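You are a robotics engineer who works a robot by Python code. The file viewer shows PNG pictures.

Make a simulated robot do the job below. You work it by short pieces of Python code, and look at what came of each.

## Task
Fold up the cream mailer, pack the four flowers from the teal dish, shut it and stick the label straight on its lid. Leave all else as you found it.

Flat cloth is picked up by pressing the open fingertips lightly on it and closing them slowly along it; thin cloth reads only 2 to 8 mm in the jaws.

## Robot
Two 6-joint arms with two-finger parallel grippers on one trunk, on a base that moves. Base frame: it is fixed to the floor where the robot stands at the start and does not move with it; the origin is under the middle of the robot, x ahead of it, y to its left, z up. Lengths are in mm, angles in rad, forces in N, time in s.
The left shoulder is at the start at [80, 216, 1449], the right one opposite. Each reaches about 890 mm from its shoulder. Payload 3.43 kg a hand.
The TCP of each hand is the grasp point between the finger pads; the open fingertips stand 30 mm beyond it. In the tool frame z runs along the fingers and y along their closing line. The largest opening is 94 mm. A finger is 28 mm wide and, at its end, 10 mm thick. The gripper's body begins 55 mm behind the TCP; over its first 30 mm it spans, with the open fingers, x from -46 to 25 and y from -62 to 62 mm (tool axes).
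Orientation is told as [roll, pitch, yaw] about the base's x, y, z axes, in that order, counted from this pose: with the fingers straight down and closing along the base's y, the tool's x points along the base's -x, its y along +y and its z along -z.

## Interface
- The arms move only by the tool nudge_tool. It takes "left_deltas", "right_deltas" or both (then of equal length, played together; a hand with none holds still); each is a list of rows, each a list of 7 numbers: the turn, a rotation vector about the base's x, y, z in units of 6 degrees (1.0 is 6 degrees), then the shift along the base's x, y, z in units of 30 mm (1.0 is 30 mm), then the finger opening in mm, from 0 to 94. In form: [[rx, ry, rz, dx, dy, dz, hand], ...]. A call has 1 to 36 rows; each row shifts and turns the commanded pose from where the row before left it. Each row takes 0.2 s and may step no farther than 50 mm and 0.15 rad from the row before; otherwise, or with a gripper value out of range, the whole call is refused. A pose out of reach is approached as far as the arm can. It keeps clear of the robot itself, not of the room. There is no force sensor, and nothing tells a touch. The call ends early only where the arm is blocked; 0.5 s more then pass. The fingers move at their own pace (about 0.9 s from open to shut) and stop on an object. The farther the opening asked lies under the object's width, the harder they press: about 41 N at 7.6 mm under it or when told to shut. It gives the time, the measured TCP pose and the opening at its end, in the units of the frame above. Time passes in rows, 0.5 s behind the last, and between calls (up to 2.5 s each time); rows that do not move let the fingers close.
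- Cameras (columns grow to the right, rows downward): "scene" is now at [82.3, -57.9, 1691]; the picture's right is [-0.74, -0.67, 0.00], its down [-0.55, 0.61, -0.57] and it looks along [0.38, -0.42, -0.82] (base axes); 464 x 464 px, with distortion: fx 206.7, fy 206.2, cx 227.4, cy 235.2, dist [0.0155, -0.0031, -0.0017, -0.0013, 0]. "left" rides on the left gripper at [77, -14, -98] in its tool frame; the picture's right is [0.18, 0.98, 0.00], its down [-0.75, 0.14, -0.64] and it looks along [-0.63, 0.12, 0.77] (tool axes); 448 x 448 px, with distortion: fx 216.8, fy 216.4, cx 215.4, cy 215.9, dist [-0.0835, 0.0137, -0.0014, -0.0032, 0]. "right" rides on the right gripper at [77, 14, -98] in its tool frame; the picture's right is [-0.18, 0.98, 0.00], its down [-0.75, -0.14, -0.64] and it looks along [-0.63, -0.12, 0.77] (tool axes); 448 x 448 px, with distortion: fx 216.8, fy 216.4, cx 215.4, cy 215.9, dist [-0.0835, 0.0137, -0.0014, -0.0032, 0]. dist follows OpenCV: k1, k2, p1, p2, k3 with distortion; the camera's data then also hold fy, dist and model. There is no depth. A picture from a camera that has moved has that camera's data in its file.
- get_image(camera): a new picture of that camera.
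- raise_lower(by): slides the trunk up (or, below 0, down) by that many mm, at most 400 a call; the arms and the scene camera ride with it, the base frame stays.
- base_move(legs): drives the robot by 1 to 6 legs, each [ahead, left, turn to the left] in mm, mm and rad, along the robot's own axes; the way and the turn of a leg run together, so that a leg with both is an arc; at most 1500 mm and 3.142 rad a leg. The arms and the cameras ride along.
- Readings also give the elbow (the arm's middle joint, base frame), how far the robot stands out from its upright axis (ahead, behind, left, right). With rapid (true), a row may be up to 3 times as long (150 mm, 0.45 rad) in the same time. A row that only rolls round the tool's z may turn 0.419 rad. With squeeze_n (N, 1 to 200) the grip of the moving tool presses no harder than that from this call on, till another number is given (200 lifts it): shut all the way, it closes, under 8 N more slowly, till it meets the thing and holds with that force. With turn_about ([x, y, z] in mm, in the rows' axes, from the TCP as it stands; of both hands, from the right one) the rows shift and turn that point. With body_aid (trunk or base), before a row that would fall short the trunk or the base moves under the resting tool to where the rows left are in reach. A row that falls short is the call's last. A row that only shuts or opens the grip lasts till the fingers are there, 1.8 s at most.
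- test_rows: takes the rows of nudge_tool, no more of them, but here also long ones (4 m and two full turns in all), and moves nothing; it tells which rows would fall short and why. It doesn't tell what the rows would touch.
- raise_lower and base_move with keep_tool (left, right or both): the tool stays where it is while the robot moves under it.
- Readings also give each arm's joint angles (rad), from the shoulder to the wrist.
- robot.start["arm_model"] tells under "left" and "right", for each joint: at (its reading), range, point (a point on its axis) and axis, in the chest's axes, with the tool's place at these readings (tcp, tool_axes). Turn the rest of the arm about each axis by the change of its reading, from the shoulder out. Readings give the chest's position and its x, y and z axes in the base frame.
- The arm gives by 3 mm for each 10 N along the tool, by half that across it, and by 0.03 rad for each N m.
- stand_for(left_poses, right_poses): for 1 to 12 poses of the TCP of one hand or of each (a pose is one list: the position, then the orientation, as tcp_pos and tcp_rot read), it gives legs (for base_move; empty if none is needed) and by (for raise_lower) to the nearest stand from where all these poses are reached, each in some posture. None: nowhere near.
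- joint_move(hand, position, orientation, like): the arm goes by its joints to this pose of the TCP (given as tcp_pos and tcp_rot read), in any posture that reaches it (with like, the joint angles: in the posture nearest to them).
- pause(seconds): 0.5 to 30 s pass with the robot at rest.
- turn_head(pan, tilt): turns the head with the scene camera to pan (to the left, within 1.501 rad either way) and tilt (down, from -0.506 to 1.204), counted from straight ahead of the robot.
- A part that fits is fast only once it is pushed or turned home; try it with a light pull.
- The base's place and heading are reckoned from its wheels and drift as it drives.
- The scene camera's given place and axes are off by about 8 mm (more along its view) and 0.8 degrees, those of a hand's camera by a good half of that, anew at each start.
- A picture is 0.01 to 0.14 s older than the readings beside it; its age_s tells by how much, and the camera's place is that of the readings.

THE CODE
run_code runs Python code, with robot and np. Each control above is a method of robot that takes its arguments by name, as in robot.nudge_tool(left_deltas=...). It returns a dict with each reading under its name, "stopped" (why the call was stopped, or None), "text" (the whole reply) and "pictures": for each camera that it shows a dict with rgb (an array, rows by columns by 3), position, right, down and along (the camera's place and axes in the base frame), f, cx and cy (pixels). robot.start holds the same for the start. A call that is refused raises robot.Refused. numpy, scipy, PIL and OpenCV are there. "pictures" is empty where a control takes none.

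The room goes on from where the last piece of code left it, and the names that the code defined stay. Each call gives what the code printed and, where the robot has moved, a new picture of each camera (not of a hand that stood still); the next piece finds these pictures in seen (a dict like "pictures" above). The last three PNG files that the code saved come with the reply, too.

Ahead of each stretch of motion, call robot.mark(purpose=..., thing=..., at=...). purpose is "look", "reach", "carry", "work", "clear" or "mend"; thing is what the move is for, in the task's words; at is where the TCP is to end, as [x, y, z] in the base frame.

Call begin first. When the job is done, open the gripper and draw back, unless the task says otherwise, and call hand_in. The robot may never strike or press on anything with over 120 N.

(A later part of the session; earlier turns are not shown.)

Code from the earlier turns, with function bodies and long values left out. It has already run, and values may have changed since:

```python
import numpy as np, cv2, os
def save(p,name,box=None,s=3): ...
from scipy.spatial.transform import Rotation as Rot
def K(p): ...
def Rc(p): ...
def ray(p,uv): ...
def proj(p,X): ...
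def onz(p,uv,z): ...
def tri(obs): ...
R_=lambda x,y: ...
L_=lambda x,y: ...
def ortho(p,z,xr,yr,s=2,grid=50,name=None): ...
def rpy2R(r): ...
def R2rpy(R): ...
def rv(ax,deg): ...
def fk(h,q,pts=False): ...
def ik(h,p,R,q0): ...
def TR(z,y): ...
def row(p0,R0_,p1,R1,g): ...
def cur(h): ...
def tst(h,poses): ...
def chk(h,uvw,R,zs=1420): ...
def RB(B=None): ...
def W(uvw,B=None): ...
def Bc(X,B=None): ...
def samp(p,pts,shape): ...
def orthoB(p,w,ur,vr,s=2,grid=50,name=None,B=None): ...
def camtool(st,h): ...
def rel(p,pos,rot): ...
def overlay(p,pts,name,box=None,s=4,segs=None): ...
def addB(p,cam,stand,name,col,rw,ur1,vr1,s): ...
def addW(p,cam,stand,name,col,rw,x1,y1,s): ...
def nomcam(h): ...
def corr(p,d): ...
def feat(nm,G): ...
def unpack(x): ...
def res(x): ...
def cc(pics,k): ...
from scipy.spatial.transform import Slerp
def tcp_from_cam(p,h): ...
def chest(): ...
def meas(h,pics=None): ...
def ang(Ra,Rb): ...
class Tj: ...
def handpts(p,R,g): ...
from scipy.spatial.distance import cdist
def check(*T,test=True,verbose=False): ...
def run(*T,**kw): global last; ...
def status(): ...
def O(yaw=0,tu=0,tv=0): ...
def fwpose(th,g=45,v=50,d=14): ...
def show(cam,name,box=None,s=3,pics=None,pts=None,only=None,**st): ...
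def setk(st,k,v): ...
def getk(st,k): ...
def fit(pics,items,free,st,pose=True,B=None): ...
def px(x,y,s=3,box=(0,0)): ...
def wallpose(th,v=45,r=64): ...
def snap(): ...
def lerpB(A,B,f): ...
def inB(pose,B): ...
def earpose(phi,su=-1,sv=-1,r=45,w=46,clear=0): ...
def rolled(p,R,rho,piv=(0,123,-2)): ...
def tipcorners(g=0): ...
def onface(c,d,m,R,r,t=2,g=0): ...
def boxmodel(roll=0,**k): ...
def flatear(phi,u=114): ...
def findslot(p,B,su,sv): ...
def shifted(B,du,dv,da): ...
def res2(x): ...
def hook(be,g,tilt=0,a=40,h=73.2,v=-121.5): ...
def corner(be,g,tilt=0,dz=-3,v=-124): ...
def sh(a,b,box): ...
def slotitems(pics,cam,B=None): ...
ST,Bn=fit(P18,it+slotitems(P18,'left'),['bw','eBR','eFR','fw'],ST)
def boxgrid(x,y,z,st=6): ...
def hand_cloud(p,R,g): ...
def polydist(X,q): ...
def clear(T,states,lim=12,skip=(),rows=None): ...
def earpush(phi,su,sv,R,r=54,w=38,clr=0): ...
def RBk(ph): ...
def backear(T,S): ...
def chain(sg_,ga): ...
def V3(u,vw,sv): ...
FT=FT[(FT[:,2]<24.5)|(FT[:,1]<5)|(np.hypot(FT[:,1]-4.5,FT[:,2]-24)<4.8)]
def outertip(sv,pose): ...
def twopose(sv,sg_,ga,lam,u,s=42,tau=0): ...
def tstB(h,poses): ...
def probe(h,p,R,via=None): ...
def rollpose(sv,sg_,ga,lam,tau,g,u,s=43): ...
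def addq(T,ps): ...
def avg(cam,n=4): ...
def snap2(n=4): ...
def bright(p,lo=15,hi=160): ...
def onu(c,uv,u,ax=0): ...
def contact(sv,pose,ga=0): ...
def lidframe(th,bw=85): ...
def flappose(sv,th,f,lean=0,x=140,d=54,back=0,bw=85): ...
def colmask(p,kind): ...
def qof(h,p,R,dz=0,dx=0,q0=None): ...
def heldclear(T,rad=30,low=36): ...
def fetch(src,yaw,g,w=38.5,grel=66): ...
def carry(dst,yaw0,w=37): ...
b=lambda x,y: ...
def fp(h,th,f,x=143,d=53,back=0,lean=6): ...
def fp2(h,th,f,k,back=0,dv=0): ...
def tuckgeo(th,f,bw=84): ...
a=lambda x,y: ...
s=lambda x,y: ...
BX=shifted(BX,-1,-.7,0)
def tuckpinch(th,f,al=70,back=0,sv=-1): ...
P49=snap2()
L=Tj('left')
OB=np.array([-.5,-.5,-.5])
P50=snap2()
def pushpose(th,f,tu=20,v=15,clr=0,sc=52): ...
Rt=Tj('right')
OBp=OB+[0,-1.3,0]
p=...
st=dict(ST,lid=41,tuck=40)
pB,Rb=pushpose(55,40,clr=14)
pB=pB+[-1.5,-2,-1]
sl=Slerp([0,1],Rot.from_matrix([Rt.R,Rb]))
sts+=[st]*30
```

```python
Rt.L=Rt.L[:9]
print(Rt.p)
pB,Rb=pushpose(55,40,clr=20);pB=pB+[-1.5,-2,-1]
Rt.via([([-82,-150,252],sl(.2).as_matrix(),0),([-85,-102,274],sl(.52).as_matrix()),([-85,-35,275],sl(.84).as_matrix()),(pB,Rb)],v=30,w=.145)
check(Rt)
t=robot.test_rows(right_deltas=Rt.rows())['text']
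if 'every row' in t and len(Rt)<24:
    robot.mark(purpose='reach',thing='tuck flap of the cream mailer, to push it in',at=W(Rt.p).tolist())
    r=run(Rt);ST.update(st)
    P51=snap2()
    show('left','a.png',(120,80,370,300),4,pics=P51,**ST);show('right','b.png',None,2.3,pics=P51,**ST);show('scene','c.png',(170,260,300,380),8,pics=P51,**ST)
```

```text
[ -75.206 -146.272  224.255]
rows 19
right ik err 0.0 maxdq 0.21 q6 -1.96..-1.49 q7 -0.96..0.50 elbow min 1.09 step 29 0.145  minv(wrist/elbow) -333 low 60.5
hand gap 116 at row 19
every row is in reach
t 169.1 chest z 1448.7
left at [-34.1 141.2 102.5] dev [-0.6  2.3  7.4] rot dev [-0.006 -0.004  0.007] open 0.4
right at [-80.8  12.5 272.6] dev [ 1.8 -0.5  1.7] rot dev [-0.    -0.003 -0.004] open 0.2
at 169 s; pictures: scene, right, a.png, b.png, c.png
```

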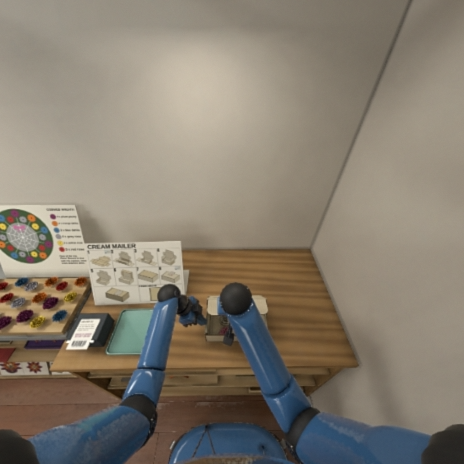

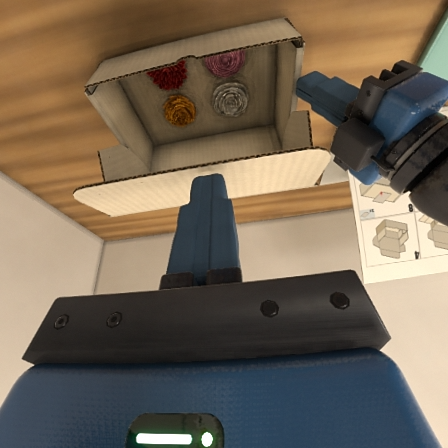

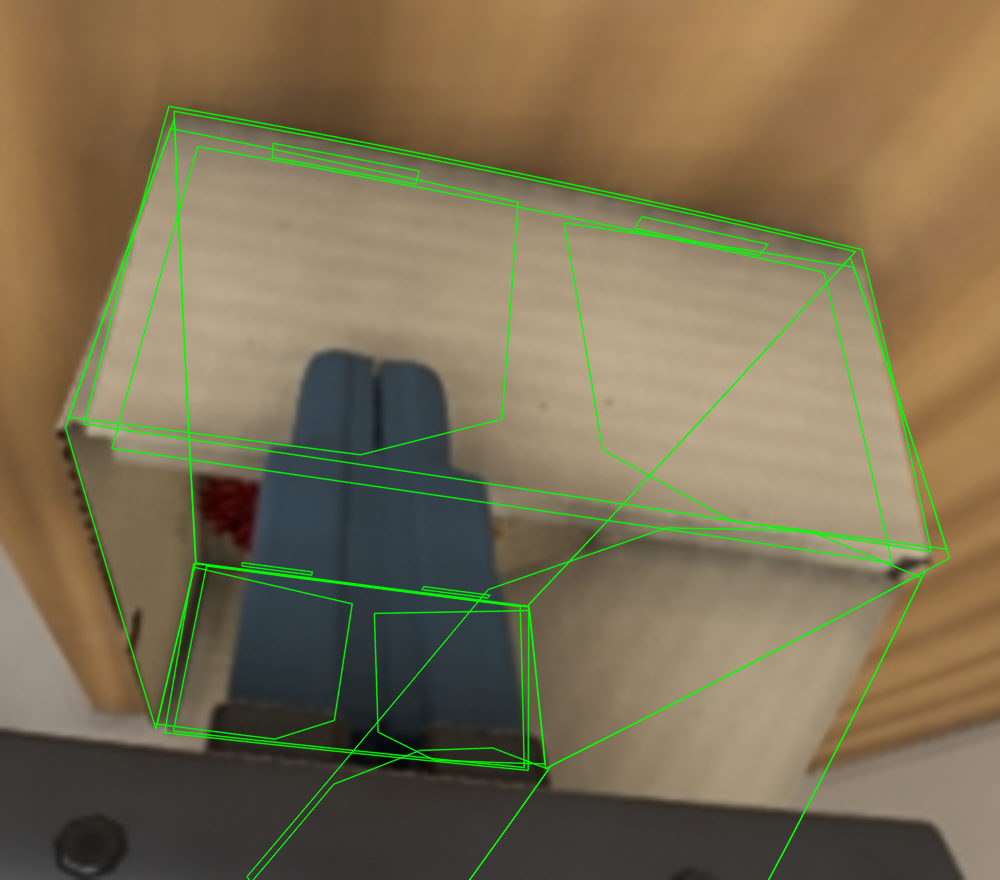

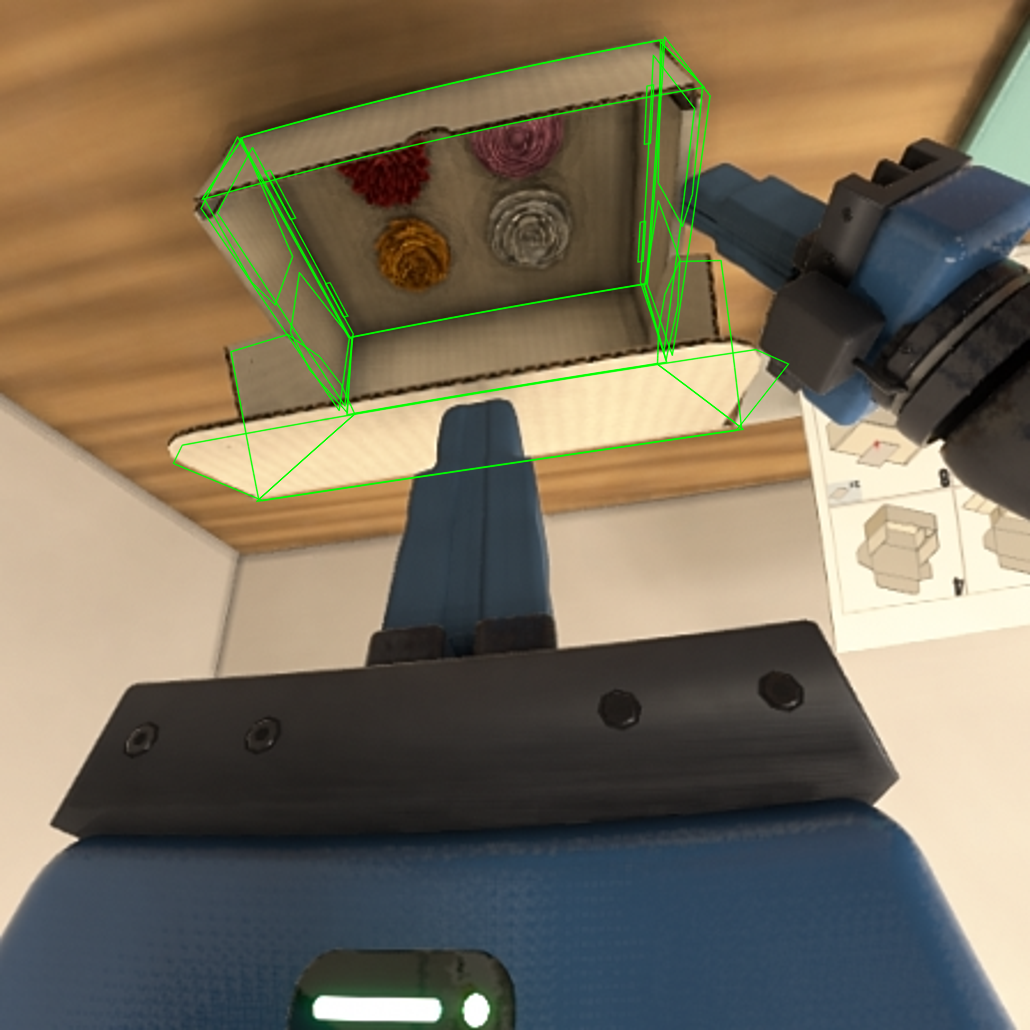

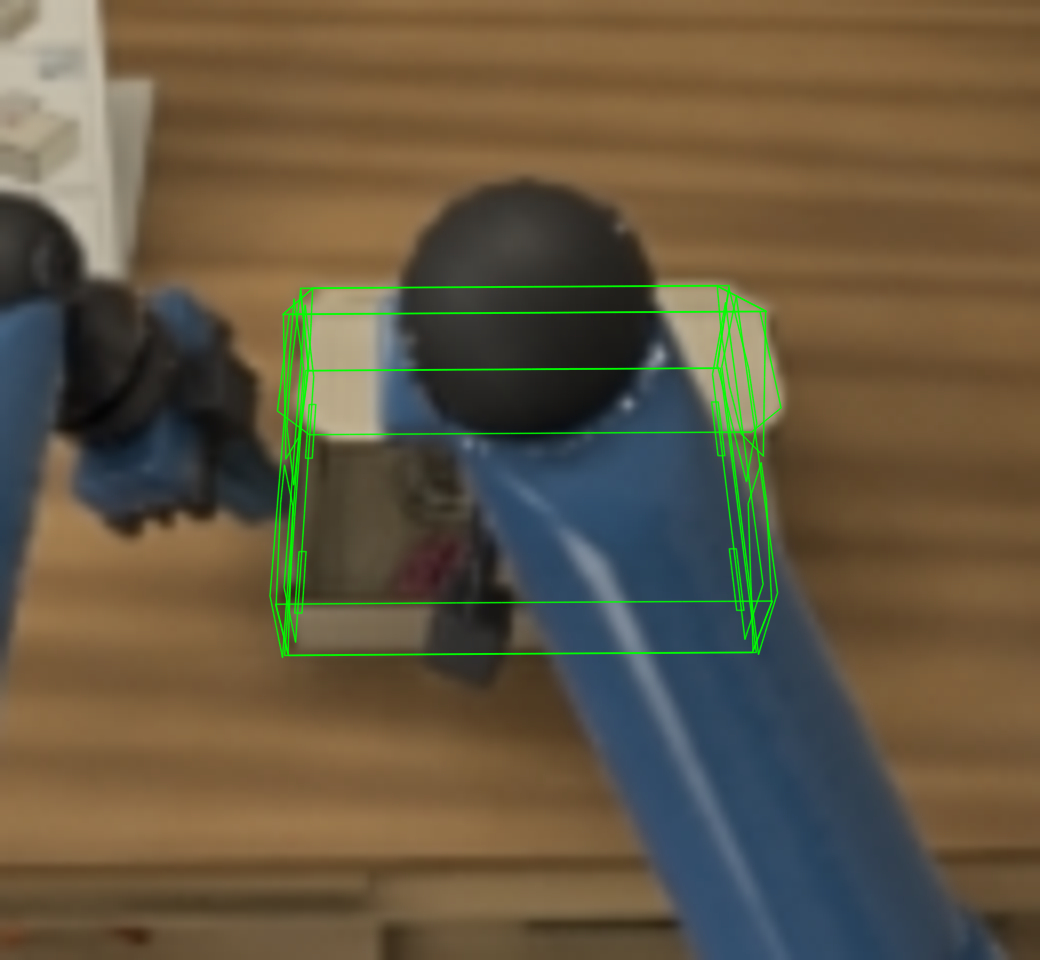

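```python
_tg=tuckgeo
def tuckgeo(th,f,bw=86.5): return _tg(th,f,bw)
ST['bw']=86.5
OBq=np.array([-1.8,0,-1.5])
Rt=Tj('right');sts=[dict(ST,lid=39,tuck=46)]
p,R=pushpose(54.5,46,clr=7);Rt.add(p+OBq,R,0);sts.append(sts[0])
for th,f in[(53.5,48),(49.5,56),(45,65),(40.5,74),(36.5,83),(33,90),(30,96),(28.3,98.5)]:
    p,R=pushpose(th,f);Rt.add(p+OBq,R,0);sts.append(dict(ST,lid=93.5-th,tuck=f));Cc,d,m=tuckgeo(th,f);print(th,f,p.round(1),(Cc+70*d).round(1))
check(Rt);clear(Rt,sts,lim=12)
robot.mark(purpose='work',thing='tuck flap of the cream mailer, pushed in',at=W(Rt.p).tolist())
r=run(Rt);ST.update(sts[-1])
P52=snap2()
show('left','a.png',(120,150,260,300),6.5,pics=P52,only=['tuck','fw','lid'],**ST);show('right','b.png',None,2.3,pics=P52,**ST);save(P52['left'],'c.png',(120,150,260,300),6.5)
```

```text
53.5 48 [-83.2  15.  239.6] [-78.7   0.  210. ]
49.5 56 [-91.8  15.  218.2] [-87.1   0.  188.6]
45 65 [-97.2  15.  193.8] [-92.3   0.  164.2]
40.5 74 [-100.4   15.   174. ] [-93.2   0.  140.5]
36.5 83 [-100.    15.   156.4] [-89.8   0.  119.9]
33 90 [-98.2  15.  142.6] [-85.2   0.  104.1]
30 96 [-95.6  15.  131.6] [-79.8   0.   91.9]
28.3 98.5 [-94.4  15.  126. ] [-77.3   0.   86. ]
rows 9
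right ik err 0.0 maxdq 0.07 q6 -1.95..-1.51 q7 0.49..0.61 elbow min 1.82 step 25 0.000  minv(wrist/elbow) -173 low 91.5
hand gap 47 at row 9
every row is in reach
1 [-85.  15. 250.] f-tuck 7
2 [-85.  15. 238.] f-tuck 1
3 [-94.  15. 217.] f-tuck 1
4 [-99.  15. 192.] f-tuck 0
5 [-102.   15.  173.] f-tuck 0
6 [-102.   15.  155.] f-tuck 1
7 [-100.   15.  141.] f-tuck 1
8 [-97.  15. 130.] f-tuck 2
9 [-96.  15. 124.] f-tuck 2
t 171.3 chest z 1448.6
left at [-34.  141.  102.5] dev [-0.5  2.1  7.4] rot dev [-0.006 -0.004  0.007] open 0.4
right at [-95.5  14.7 126.2] dev [ 0.7 -0.3  1.7] rot dev [ 0.001 -0.001 -0.002] open 0.2
at 171 s; pictures: scene, right, a.png, b.png, c.png
```

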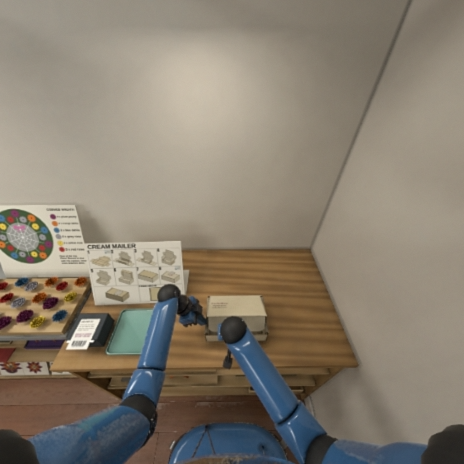

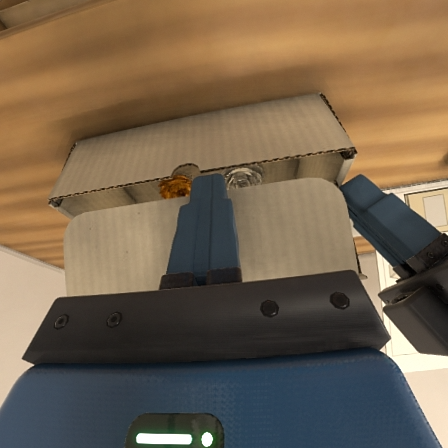

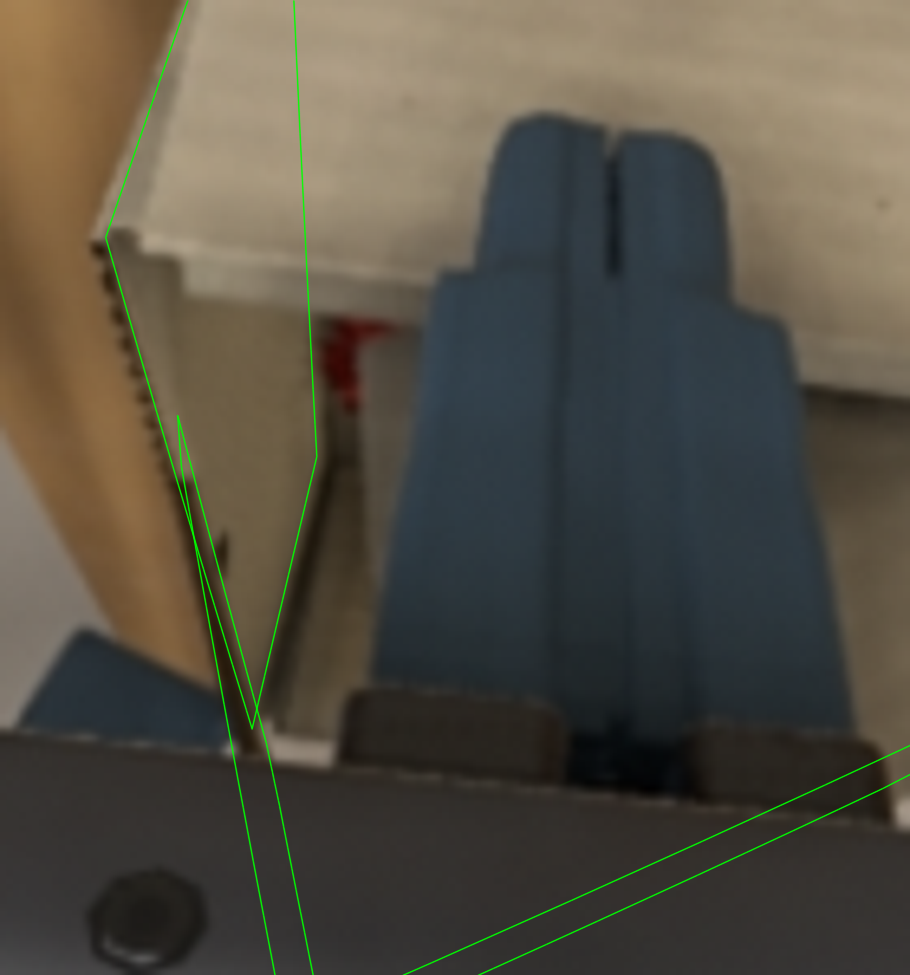

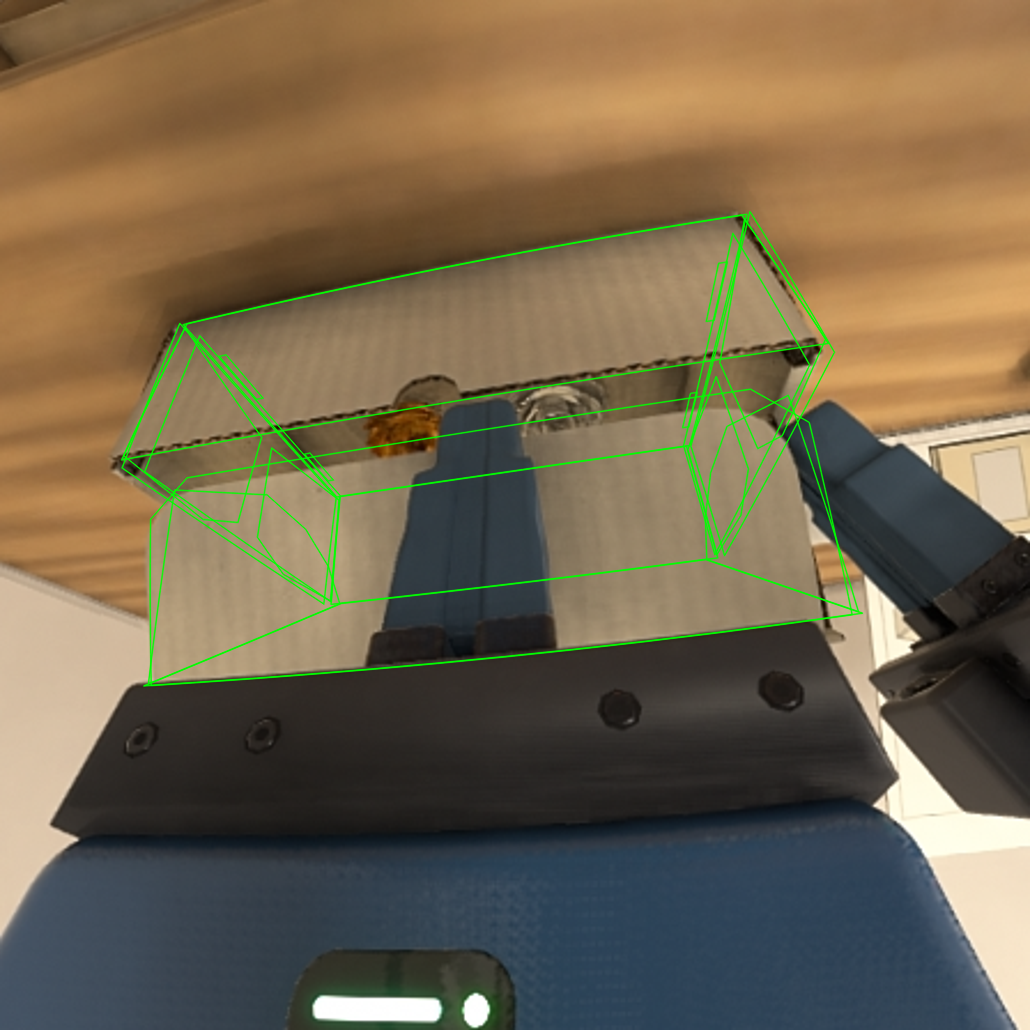

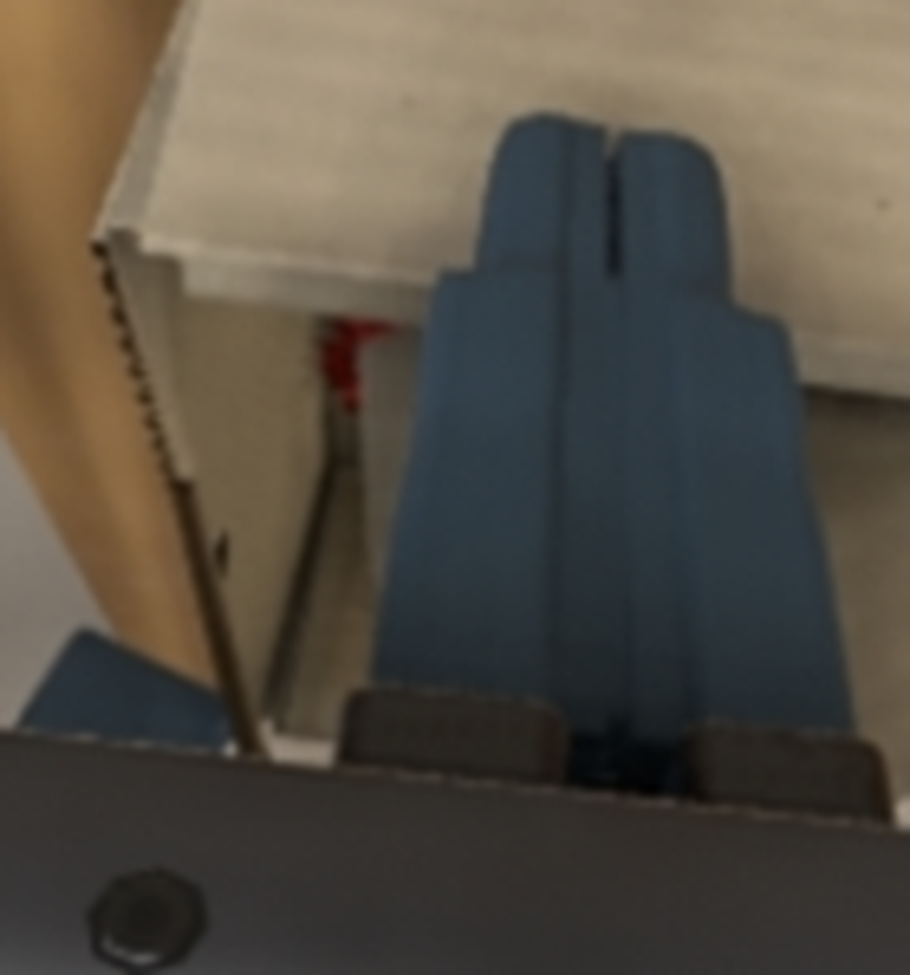

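```python
a=lambda x,y:px(x,y,2.3);b=lambda x,y:px(x,y,6.5,(120,150))
items=[('right',a(330,468),'tuck',(2,3)),('right',a(680,408),'tuck',(2,3)),('right',a(840,637),'lid',2),('right',a(116,464),'fw',1),('right',a(820,342),'fw',2),('right',a(182,326),'fw',0),('right',a(742,215),'fw',3),
('left',b(184,487),'tuck',(2,3)),('left',b(250,745),'tuck',(4,5)),('left',b(100,243),'fw',2),('left',b(160,445),'fw',(1,2))]
s_,Bn=fit(P52,items,['lid','tuck','bw','fw'],ST)
pl=boxmodel(B=Bn,**s_);print(Bc(pl['tuck']).round(1),Bc(pl['fw']).round(1))
X=tri([(cc(P52,'left'),b(184,487)),(cc(P52,'right'),a(730,409))]);print(Bc(X[0]),X[1])
F=FT@Rt.R.T+Bc(meas('right')[0]);i=F[:,0].argmax();print('rear corner',F[i],'low',F[F[:,2].argmin()])
```

```text
shift [ 0.1 -2.4  0. ] turn 0.4 {'fw': np.float64(86.4), 'eFR': np.int64(85), 'eBR': np.int64(85), 'bw': np.float64(82.4), 'eBL': np.int64(88), 'eFL': np.int64(88), 'sL': array([90, 88, 92]), 'sR': array([90, 88, 92]), 'lid': np.float64(68.1), 'dL': np.int64(90), 'dR': np.int64(90), 'tuck': np.float64(93.9)} res [-0.  -2.1  2.5 -3.7 -0.  -1.1 -0.2 -0.   0.2  0.  -3.3 -0.4  0.6  0.7  0.1  1.1 -0.3]
[[ -45.5 -112.7  154.2]
 [ -70.2 -112.8  102.9]
 [ -75.9  -97.9   91.1]
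 [ -77.2   92.1   91.1]
 [ -71.6  107.2  102.9]
 [ -46.9  107.3  154.2]] [[ -78.1 -122.9    0. ]
 [ -83.  -122.9   77.8]
 [ -84.6  117.1   77.8]
 [ -79.6  117.1    0. ]]
[-76.269  87.292  91.796] [0.1, 0.1]
rear corner [-73.078  14.709 104.025] low [-98.45   14.709  94.791]
at 171 s; pictures: none, as the robot has not moved
```

```python
def cornerpose(u,w,tu,v=15):
    R=O(0,tu);loc=np.array([-12.,0,26.5]);return np.array([u,v,w])-R@loc,R
loc=np.array([-12.,0,26.5]);c0=Bc(meas('right')[0])+Tj('right').R@loc;print('corner now',c0)
Rt=Tj('right');off=Rt.p-Bc(meas('right')[0]);off[1]=0
for du,dw,tu in[(-.7,-5,16),(-1.5,-10.5,12),(-2.2,-16,8),(-3.2,-20.5,5),(-5.2,-21.5,4)]:
    p,R=cornerpose(c0[0]+du,c0[2]+dw,tu);Rt.add(p+off,R,0)
    F=FT@R.T+p;print(p.round(1),'end face over the wall',F[(F[:,0]>-88)&(F[:,0]<-81),2].min().round(1))
check(Rt)
robot.mark(purpose='work',thing='tuck flap of the cream mailer, in behind the front wall',at=W(Rt.p).tolist())
r=run(Rt);ST.update(bw=84,lid=74,tuck=93);BX=shifted(BX,0,-2,.3)
P53=snap2()
show('left','a.png',(120,150,260,300),6.5,pics=P53,only=['tuck','fw','lid'],**ST);save(P53['right'],'b.png',(30,60,400,320),3);save(P53['left'],'c.png',(120,150,260,300),6.5)
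```

```text
corner now [-75.172  14.709 105.392]
[-94.7  15.  122.6] end face over the wall 94.9
[-93.9  15.  118.3] end face over the wall 90.7
[-92.9  15.  114. ] end face over the wall 85.9
[-92.6  15.  110.2] end face over the wall 82.1
[-94.2  15.  109.5] end face over the wall 81.4
rows 5
right ik err 0.0 maxdq 0.05 q6 -1.70..-1.51 q7 0.54..0.61 elbow min 1.66 step 4 0.070  minv(wrist/elbow) -172 low 76.9
hand gap 44 at row 3
every row is in reach
t 172.7 chest z 1448.6
left at [-34.1 140.9 102.5] dev [-0.6  2.1  7.4] rot dev [-0.008 -0.004  0.007] open 0.4
right at [-94.2  15.8 108.5] dev [0.6 0.8 0.7] rot dev [-0.006  0.002 -0.002] open 0.2
at 173 s; pictures: scene, right, a.png, b.png, c.png
```

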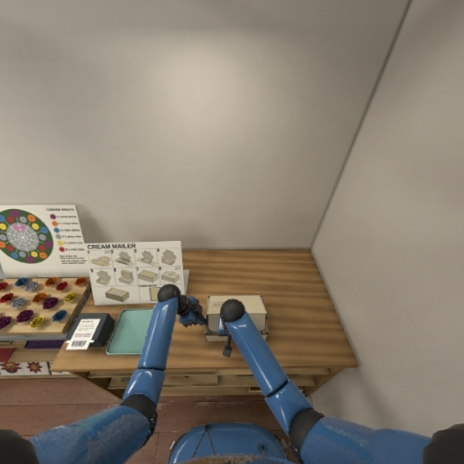

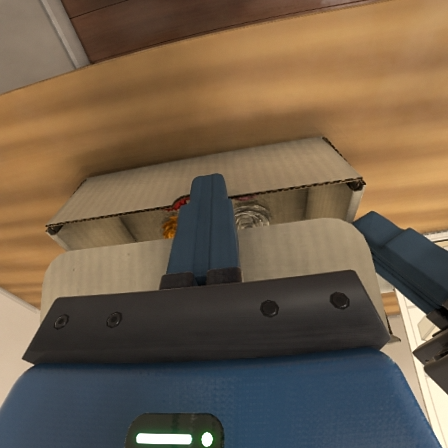

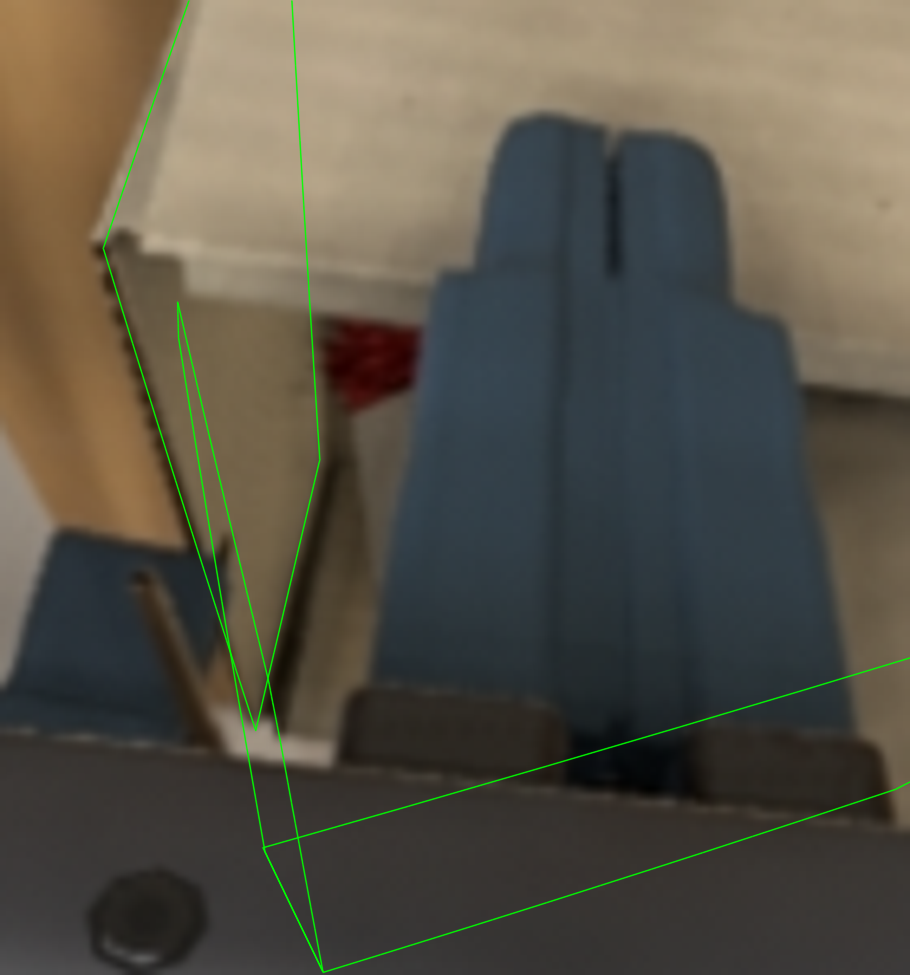

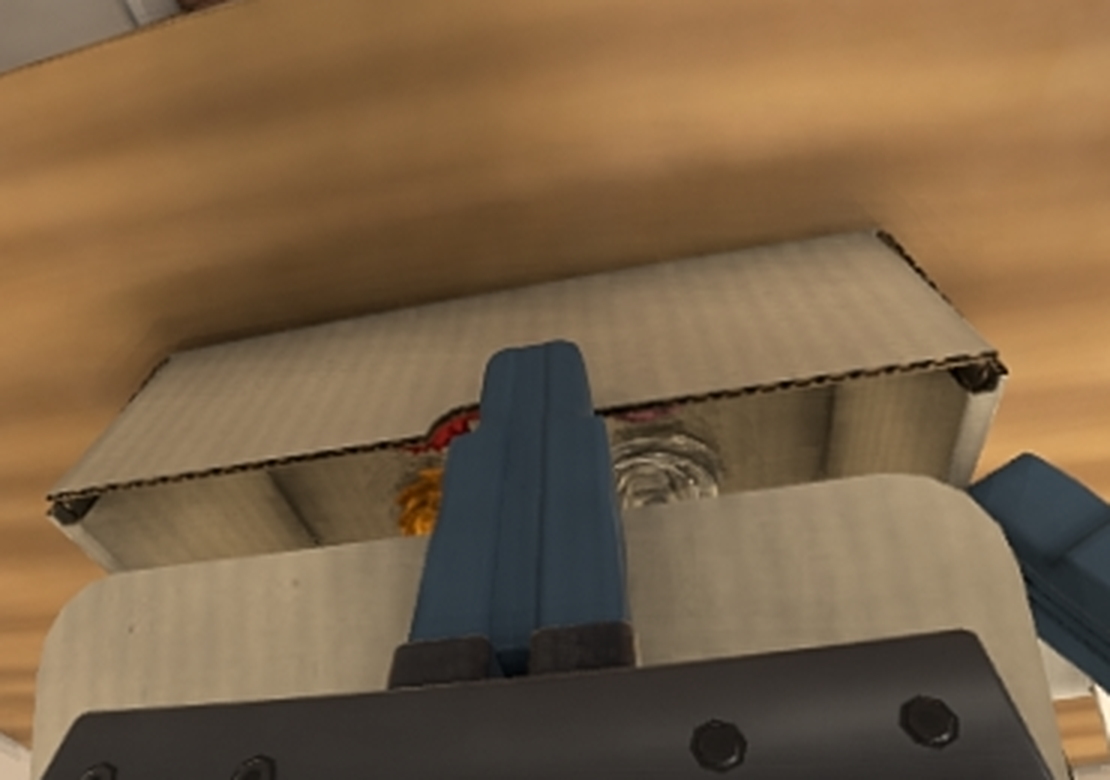

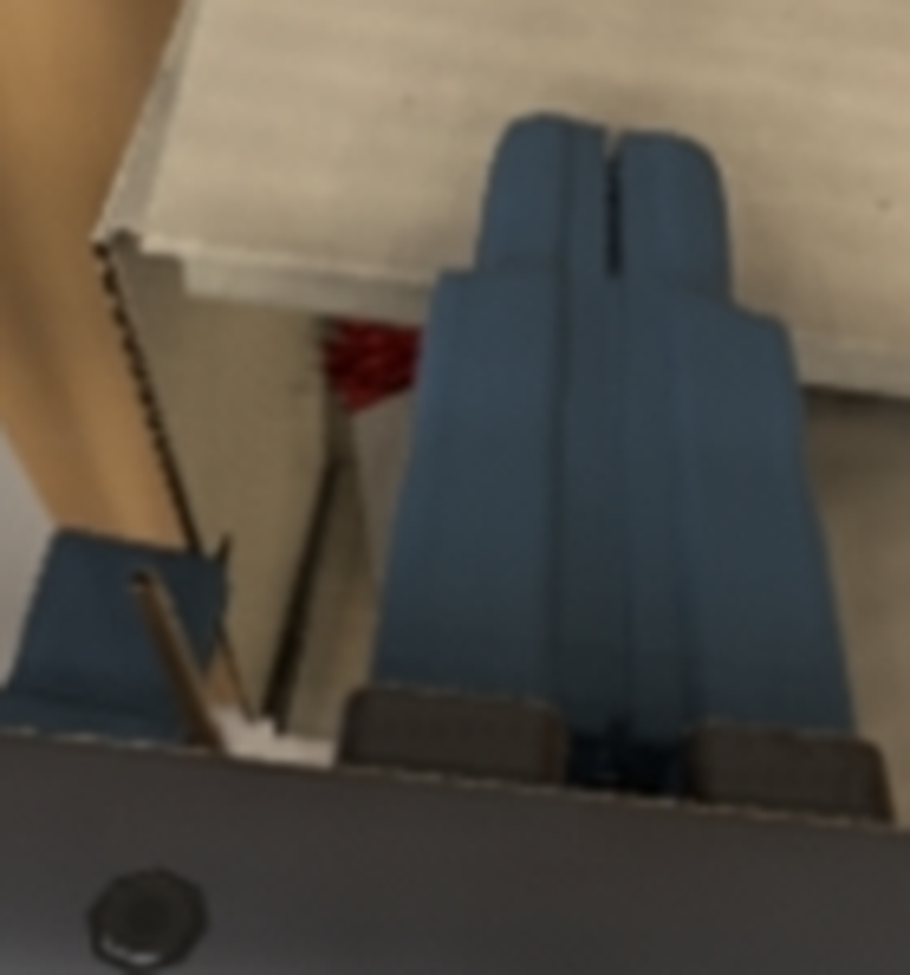

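```python
a=lambda x,y:px(x,y,3,(30,60));b=lambda x,y:px(x,y,6.5,(120,150))
items=[('right',a(300,550),'tuck',(2,3)),('right',a(850,477),'tuck',(2,3)),('right',(401,338),'lid',2),('right',a(50,498),'fw',1),('right',a(995,356),'fw',2),('right',a(168,355),'fw',0),('right',a(878,232),'fw',3),
('left',b(139,578),'tuck',(2,3)),('left',b(213,745),'tuck',(4,5)),('left',b(102,245),'fw',2),('left',b(160,445),'fw',(1,2))]
s_,Bn=fit(P53,items,['lid','tuck','bw','fw'],dict(ST,lid=66,tuck=88))
pl=boxmodel(B=Bn,**s_);print(Bc(pl['tuck']).round(1),Bc(pl['fw']).round(1),Bc(pl['lid']).round(1))
X=tri([(cc(P53,'left'),b(139,578)),(cc(P53,'right'),a(905,474))]);print(Bc(X[0]),X[1])
print('B',Bc(meas('right')[0]).round(1),Tj('right').p.round(1),'A',Bc(meas('left')[0]).round(1),Tj('left').p.round(1))
c=cc(P53,'right');print('notch',[onu(c,a(*xy),-84.5).round(1) for xy in((425,442),(475,408),(600,412))])
show('scene','c.png',(170,260,300,380),8,pics=P53,B=Bn,**s_);save(P53['left'],'a.png',(220,180,370,300),6.5)
```

```text
shift [ 0.7 -1.6  0. ] turn -0.1 {'fw': np.float64(85.7), 'eFR': np.int64(85), 'eBR': np.int64(85), 'bw': np.float64(84.0), 'eBL': np.int64(88), 'eFL': np.int64(88), 'sL': array([90, 88, 92]), 'sR': array([90, 88, 92]), 'lid': np.float64(62.7), 'dL': np.int64(90), 'dR': np.int64(90), 'tuck': np.float64(92.0)} res [-0.4 -0.9  0.  -1.2 -1.   0.1  1.6  0.2  2.9 -0.6 -2.1 -0.1 -0.2 -0.9  0.1  1.4 -0.2]
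[[ -42.8 -111.5  163.2]
 [ -72.4 -111.5  114.5]
 [ -79.2  -96.5  103.4]
 [ -78.8   93.5  103.4]
 [ -72.   108.5  114.5]
 [ -42.4  108.5  163.2]] [[ -78.6 -121.5    0. ]
 [ -84.4 -121.5   77.8]
 [ -83.9  118.5   77.8]
 [ -78.1  118.5    0. ]] [[  87.6 -114.8   77.6]
 [ -42.8 -114.5  163.2]
 [ -42.4  111.5  163.2]
 [  88.   111.2   77.6]]
[-78.821  88.234 103.696] [0.1, 0.1]
B [-94.1  18.3 108.5] [-94.8  17.5 107.8] A [-33.3 143.1 102.5] [-32.8 141.   95.1]
notch [array([-84.5, -13.1,  78.7]), array([-84.5,  -1.8,  68.5]), array([-84.5,  28.7,  77.3])]
at 173 s; pictures: c.png, a.png
```

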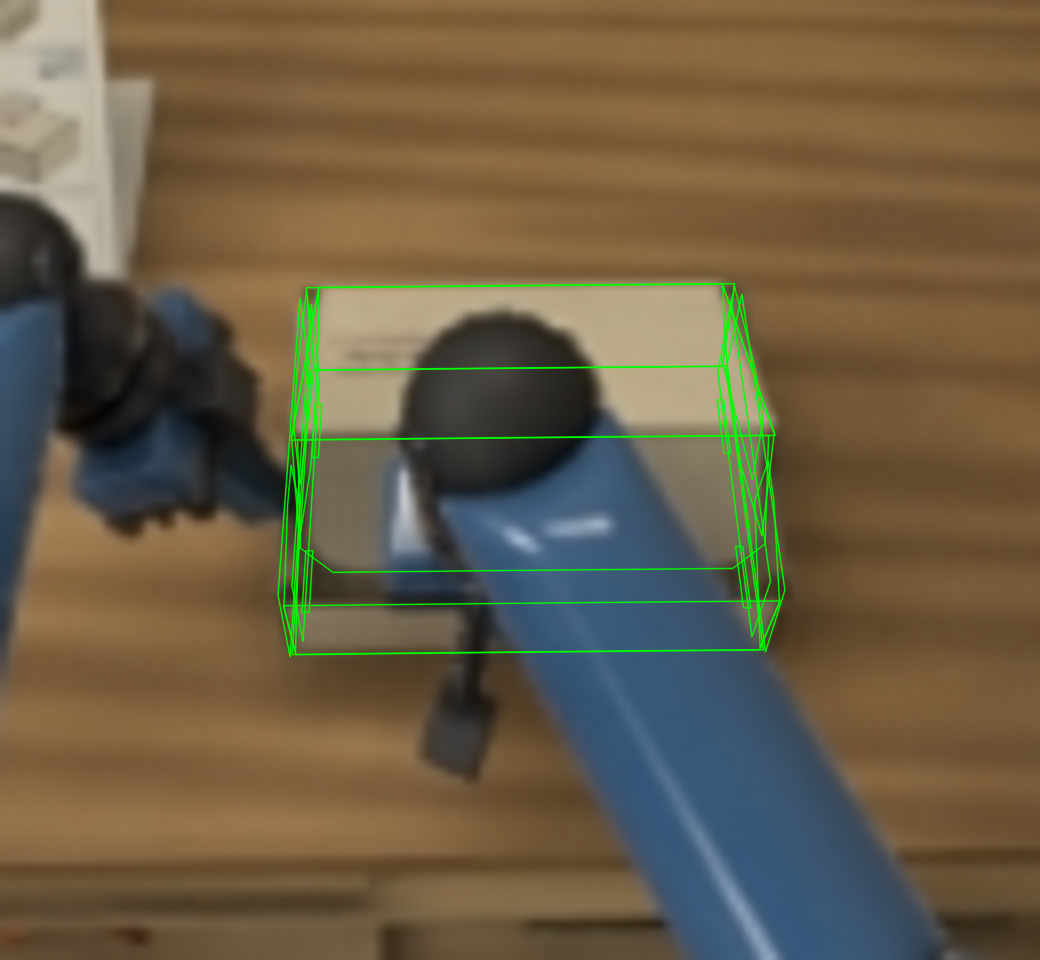

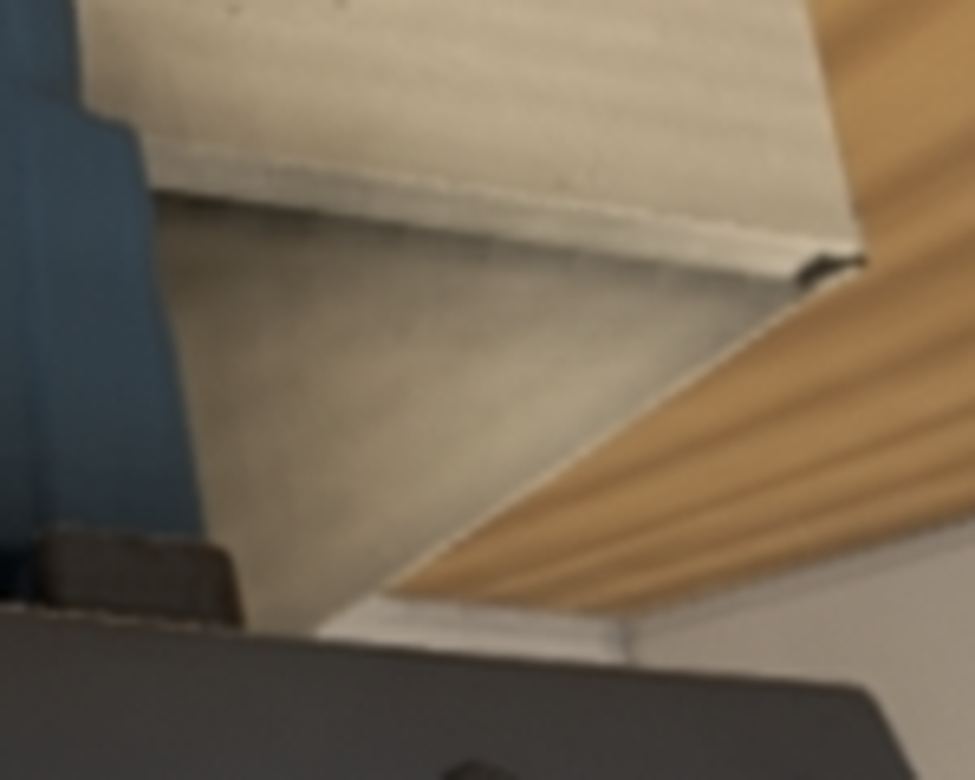

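```python
BX=Bn;ST.update(bw=84,fw=85.7,lid=62.7,tuck=92)
FT2=np.vstack([FT,FT*[1,-1,1]])
def lidpress(th,R,x=128,v=97,clr=0,bw=84):
    H,ex,n=lidframe(th,bw);F=FT2@R.T;h=F@n;k=F[h>h.max()-.4].mean(0)
    return H+x*ex-(1+clr)*n+[0,v,0]-k,k
RA2=O(-90,0,-36);OA=np.array([2.,-1.5,0])
Rt=Tj('right');p=Rt.p.copy();Rt.add(p+[0,0,-3.5]).add(p+[0,0,-7])
L=Tj('left');p=L.p.copy();print(p)
L.wait(2);L.add(p+[0,4,12])
pA,k=lidpress(33.3,RA2,clr=8);print(pA,k)
L.via([(p+[4,16,50],O(-90,0,-29)),(np.array([pA[0]+2,pA[1]+38,pA[2]+6]),O(-90,0,-34)),(pA+OA,RA2)],v=26)
n1=len(L);sts=[dict(ST)]*(n1+1)
k0=k
for th,f in[(31,94),(27.5,96.5),(24,97),(20,95),(17,93)]:
    H,ex,n=lidframe(th,84);pp,k=lidpress(th,RA2,x=128+(k[0]-k0[0])*0,clr=-1.5)
    L.add(pp+OA,RA2);sts.append(dict(ST,lid=96-th,tuck=f));print(th,pp.round(1),k.round(1))
check(L,Rt);clear(L,sts,lim=9);clear(Rt,sts,lim=9,rows=[2,n1+1,n1+3,n1+5])
F,Bd=hand_cloud(*Rt.L[-1]);print([round(cdist(np.vstack([F,Bd]),np.vstack(hand_cloud(*x))).min()) for x in L.L])
```

```text
[-33.677 142.556  95.083]
[ -9.264 102.206 185.502] [ -5.625  -5.206 -30.133]
31 [-17.2 102.2 173.2] [ -5.6  -5.2 -30.1]
27.5 [-22.1 102.8 167.2] [ -4.5  -5.8 -31. ]
24 [-25.5 102.8 160.2] [ -4.5  -5.8 -31. ]
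20 [-28.8 102.8 151.9] [ -4.5  -5.8 -31. ]
17 [-30.9 102.8 145.5] [ -4.5  -5.8 -31. ]
rows 14
left ik err 0.0 maxdq 0.06 q6 -1.83..-1.62 q7 -1.50..-1.36 elbow min 1.49 step 28 0.039  minv(wrist/elbow) 221 low 62.0
right ik err 0.0 maxdq 0.01 q6 -1.70..-1.68 q7 0.54..0.54 elbow min 1.64 step 4 0.000  minv(wrist/elbow) -145 low 69.9
hand gap 15 at row 14
every row is in reach
0 [-34. 143.  95.] f-eFL 0, f-dL 5, f-oL 1, f-iL 2
1 [-34. 143.  95.] f-eFL 0, f-dL 5, f-oL 1, f-iL 2
2 [-34. 143.  95.] f-eFL 0, f-dL 5, f-oL 1, f-iL 2
3 [-34. 147. 107.] f-oL 7
9 [ -7. 101. 186.] f-lid 7
10 [-15. 101. 173.] f-lid 0
11 [-20. 101. 167.] f-lid 0
12 [-23. 101. 160.] f-lid 0
13 [-27. 101. 152.] f-lid 0
14 [-29. 101. 146.] f-lid 0
2 [-95.  19. 101.] f-fw 0, f-tuck 2, B-tuck 6
10 [-95.  19. 101.] f-fw 0, B-lid 7, f-tuck 3, B-tuck 6
12 [-95.  19. 101.] f-fw 0, f-tuck 4
14 [-95.  19. 101.] f-fw 0, f-tuck 5
[43, 43, 43, 47, 60, 61, 53, 51, 42, 34, 26, 21, 18, 15, 15]
at 173 s; pictures: scene
```

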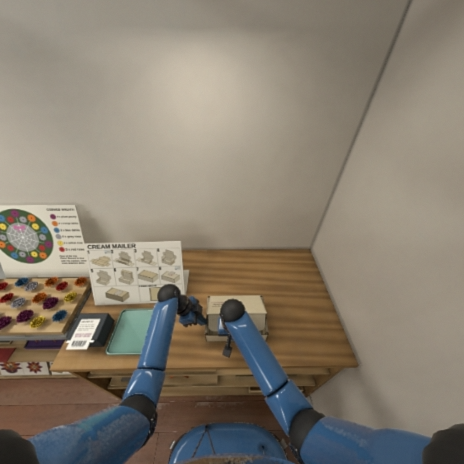

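```python
RA2=O(-90,0,-39)
L=Tj('left');p=L.p.copy()
L.wait(2);L.add(p+[0,4,12])
pA,k=lidpress(33.3,RA2,v=101,clr=9)
L.via([(p+[4,17,50],O(-90,0,-30)),(np.array([pA[0]+2,pA[1]+36,pA[2]+7]),O(-90,0,-36)),(pA+OA,RA2)],v=26)
n1=len(L);sts=[dict(ST)]*(n1+1)
for th,f in[(32,93),(29,96),(26,97),(23,97),(19.5,95)]:
    pp,k=lidpress(th,RA2,v=101,clr=-1.5);L.add(pp+OA,RA2);sts.append(dict(ST,lid=96-th,tuck=f))
Rt=Tj('right');p=Rt.p.copy();Rt.add(p+[0,0,-3.5]).add(p+[0,0,-7])
check(L,Rt);clear(L,sts,lim=8,rows=list(range(3,n1+1)))
robot.mark(purpose='mend',thing='lid of the cream mailer, pressed down with the tuck guided in',at=W(L.p).tolist())
r=run(L,Rt);ST.update(sts[-1])
P54=snap2()
show('left','a.png',None,2.3,pics=P54,**ST);save(P54['right'],'b.png',(30,60,400,320),3);show('scene','c.png',(170,260,300,380),8,pics=P54,**ST)
```

```text
rows 14
left ik err 0.0 maxdq 0.06 q6 -1.82..-1.62 q7 -1.50..-1.39 elbow min 1.49 step 27 0.048  minv(wrist/elbow) 229 low 62.0
right ik err 0.0 maxdq 0.01 q6 -1.70..-1.68 q7 0.54..0.54 elbow min 1.64 step 4 0.000  minv(wrist/elbow) -145 low 69.9
hand gap 19 at row 14
every row is in reach
3 [-34. 147. 107.] f-oL 7
t 175.7 chest z 1448.3
left at [-29.4 106.6 152.5] dev [-2.2 -0.3  2. ] rot dev [-0.004 -0.002  0.007] open 0.4
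right at [-95.4  19.9 105.7] dev [0.1 1.  4.9] rot dev [-0.004  0.001 -0.002] open 0.2
at 176 s; pictures: scene, left, a.png, b.png, c.png
```

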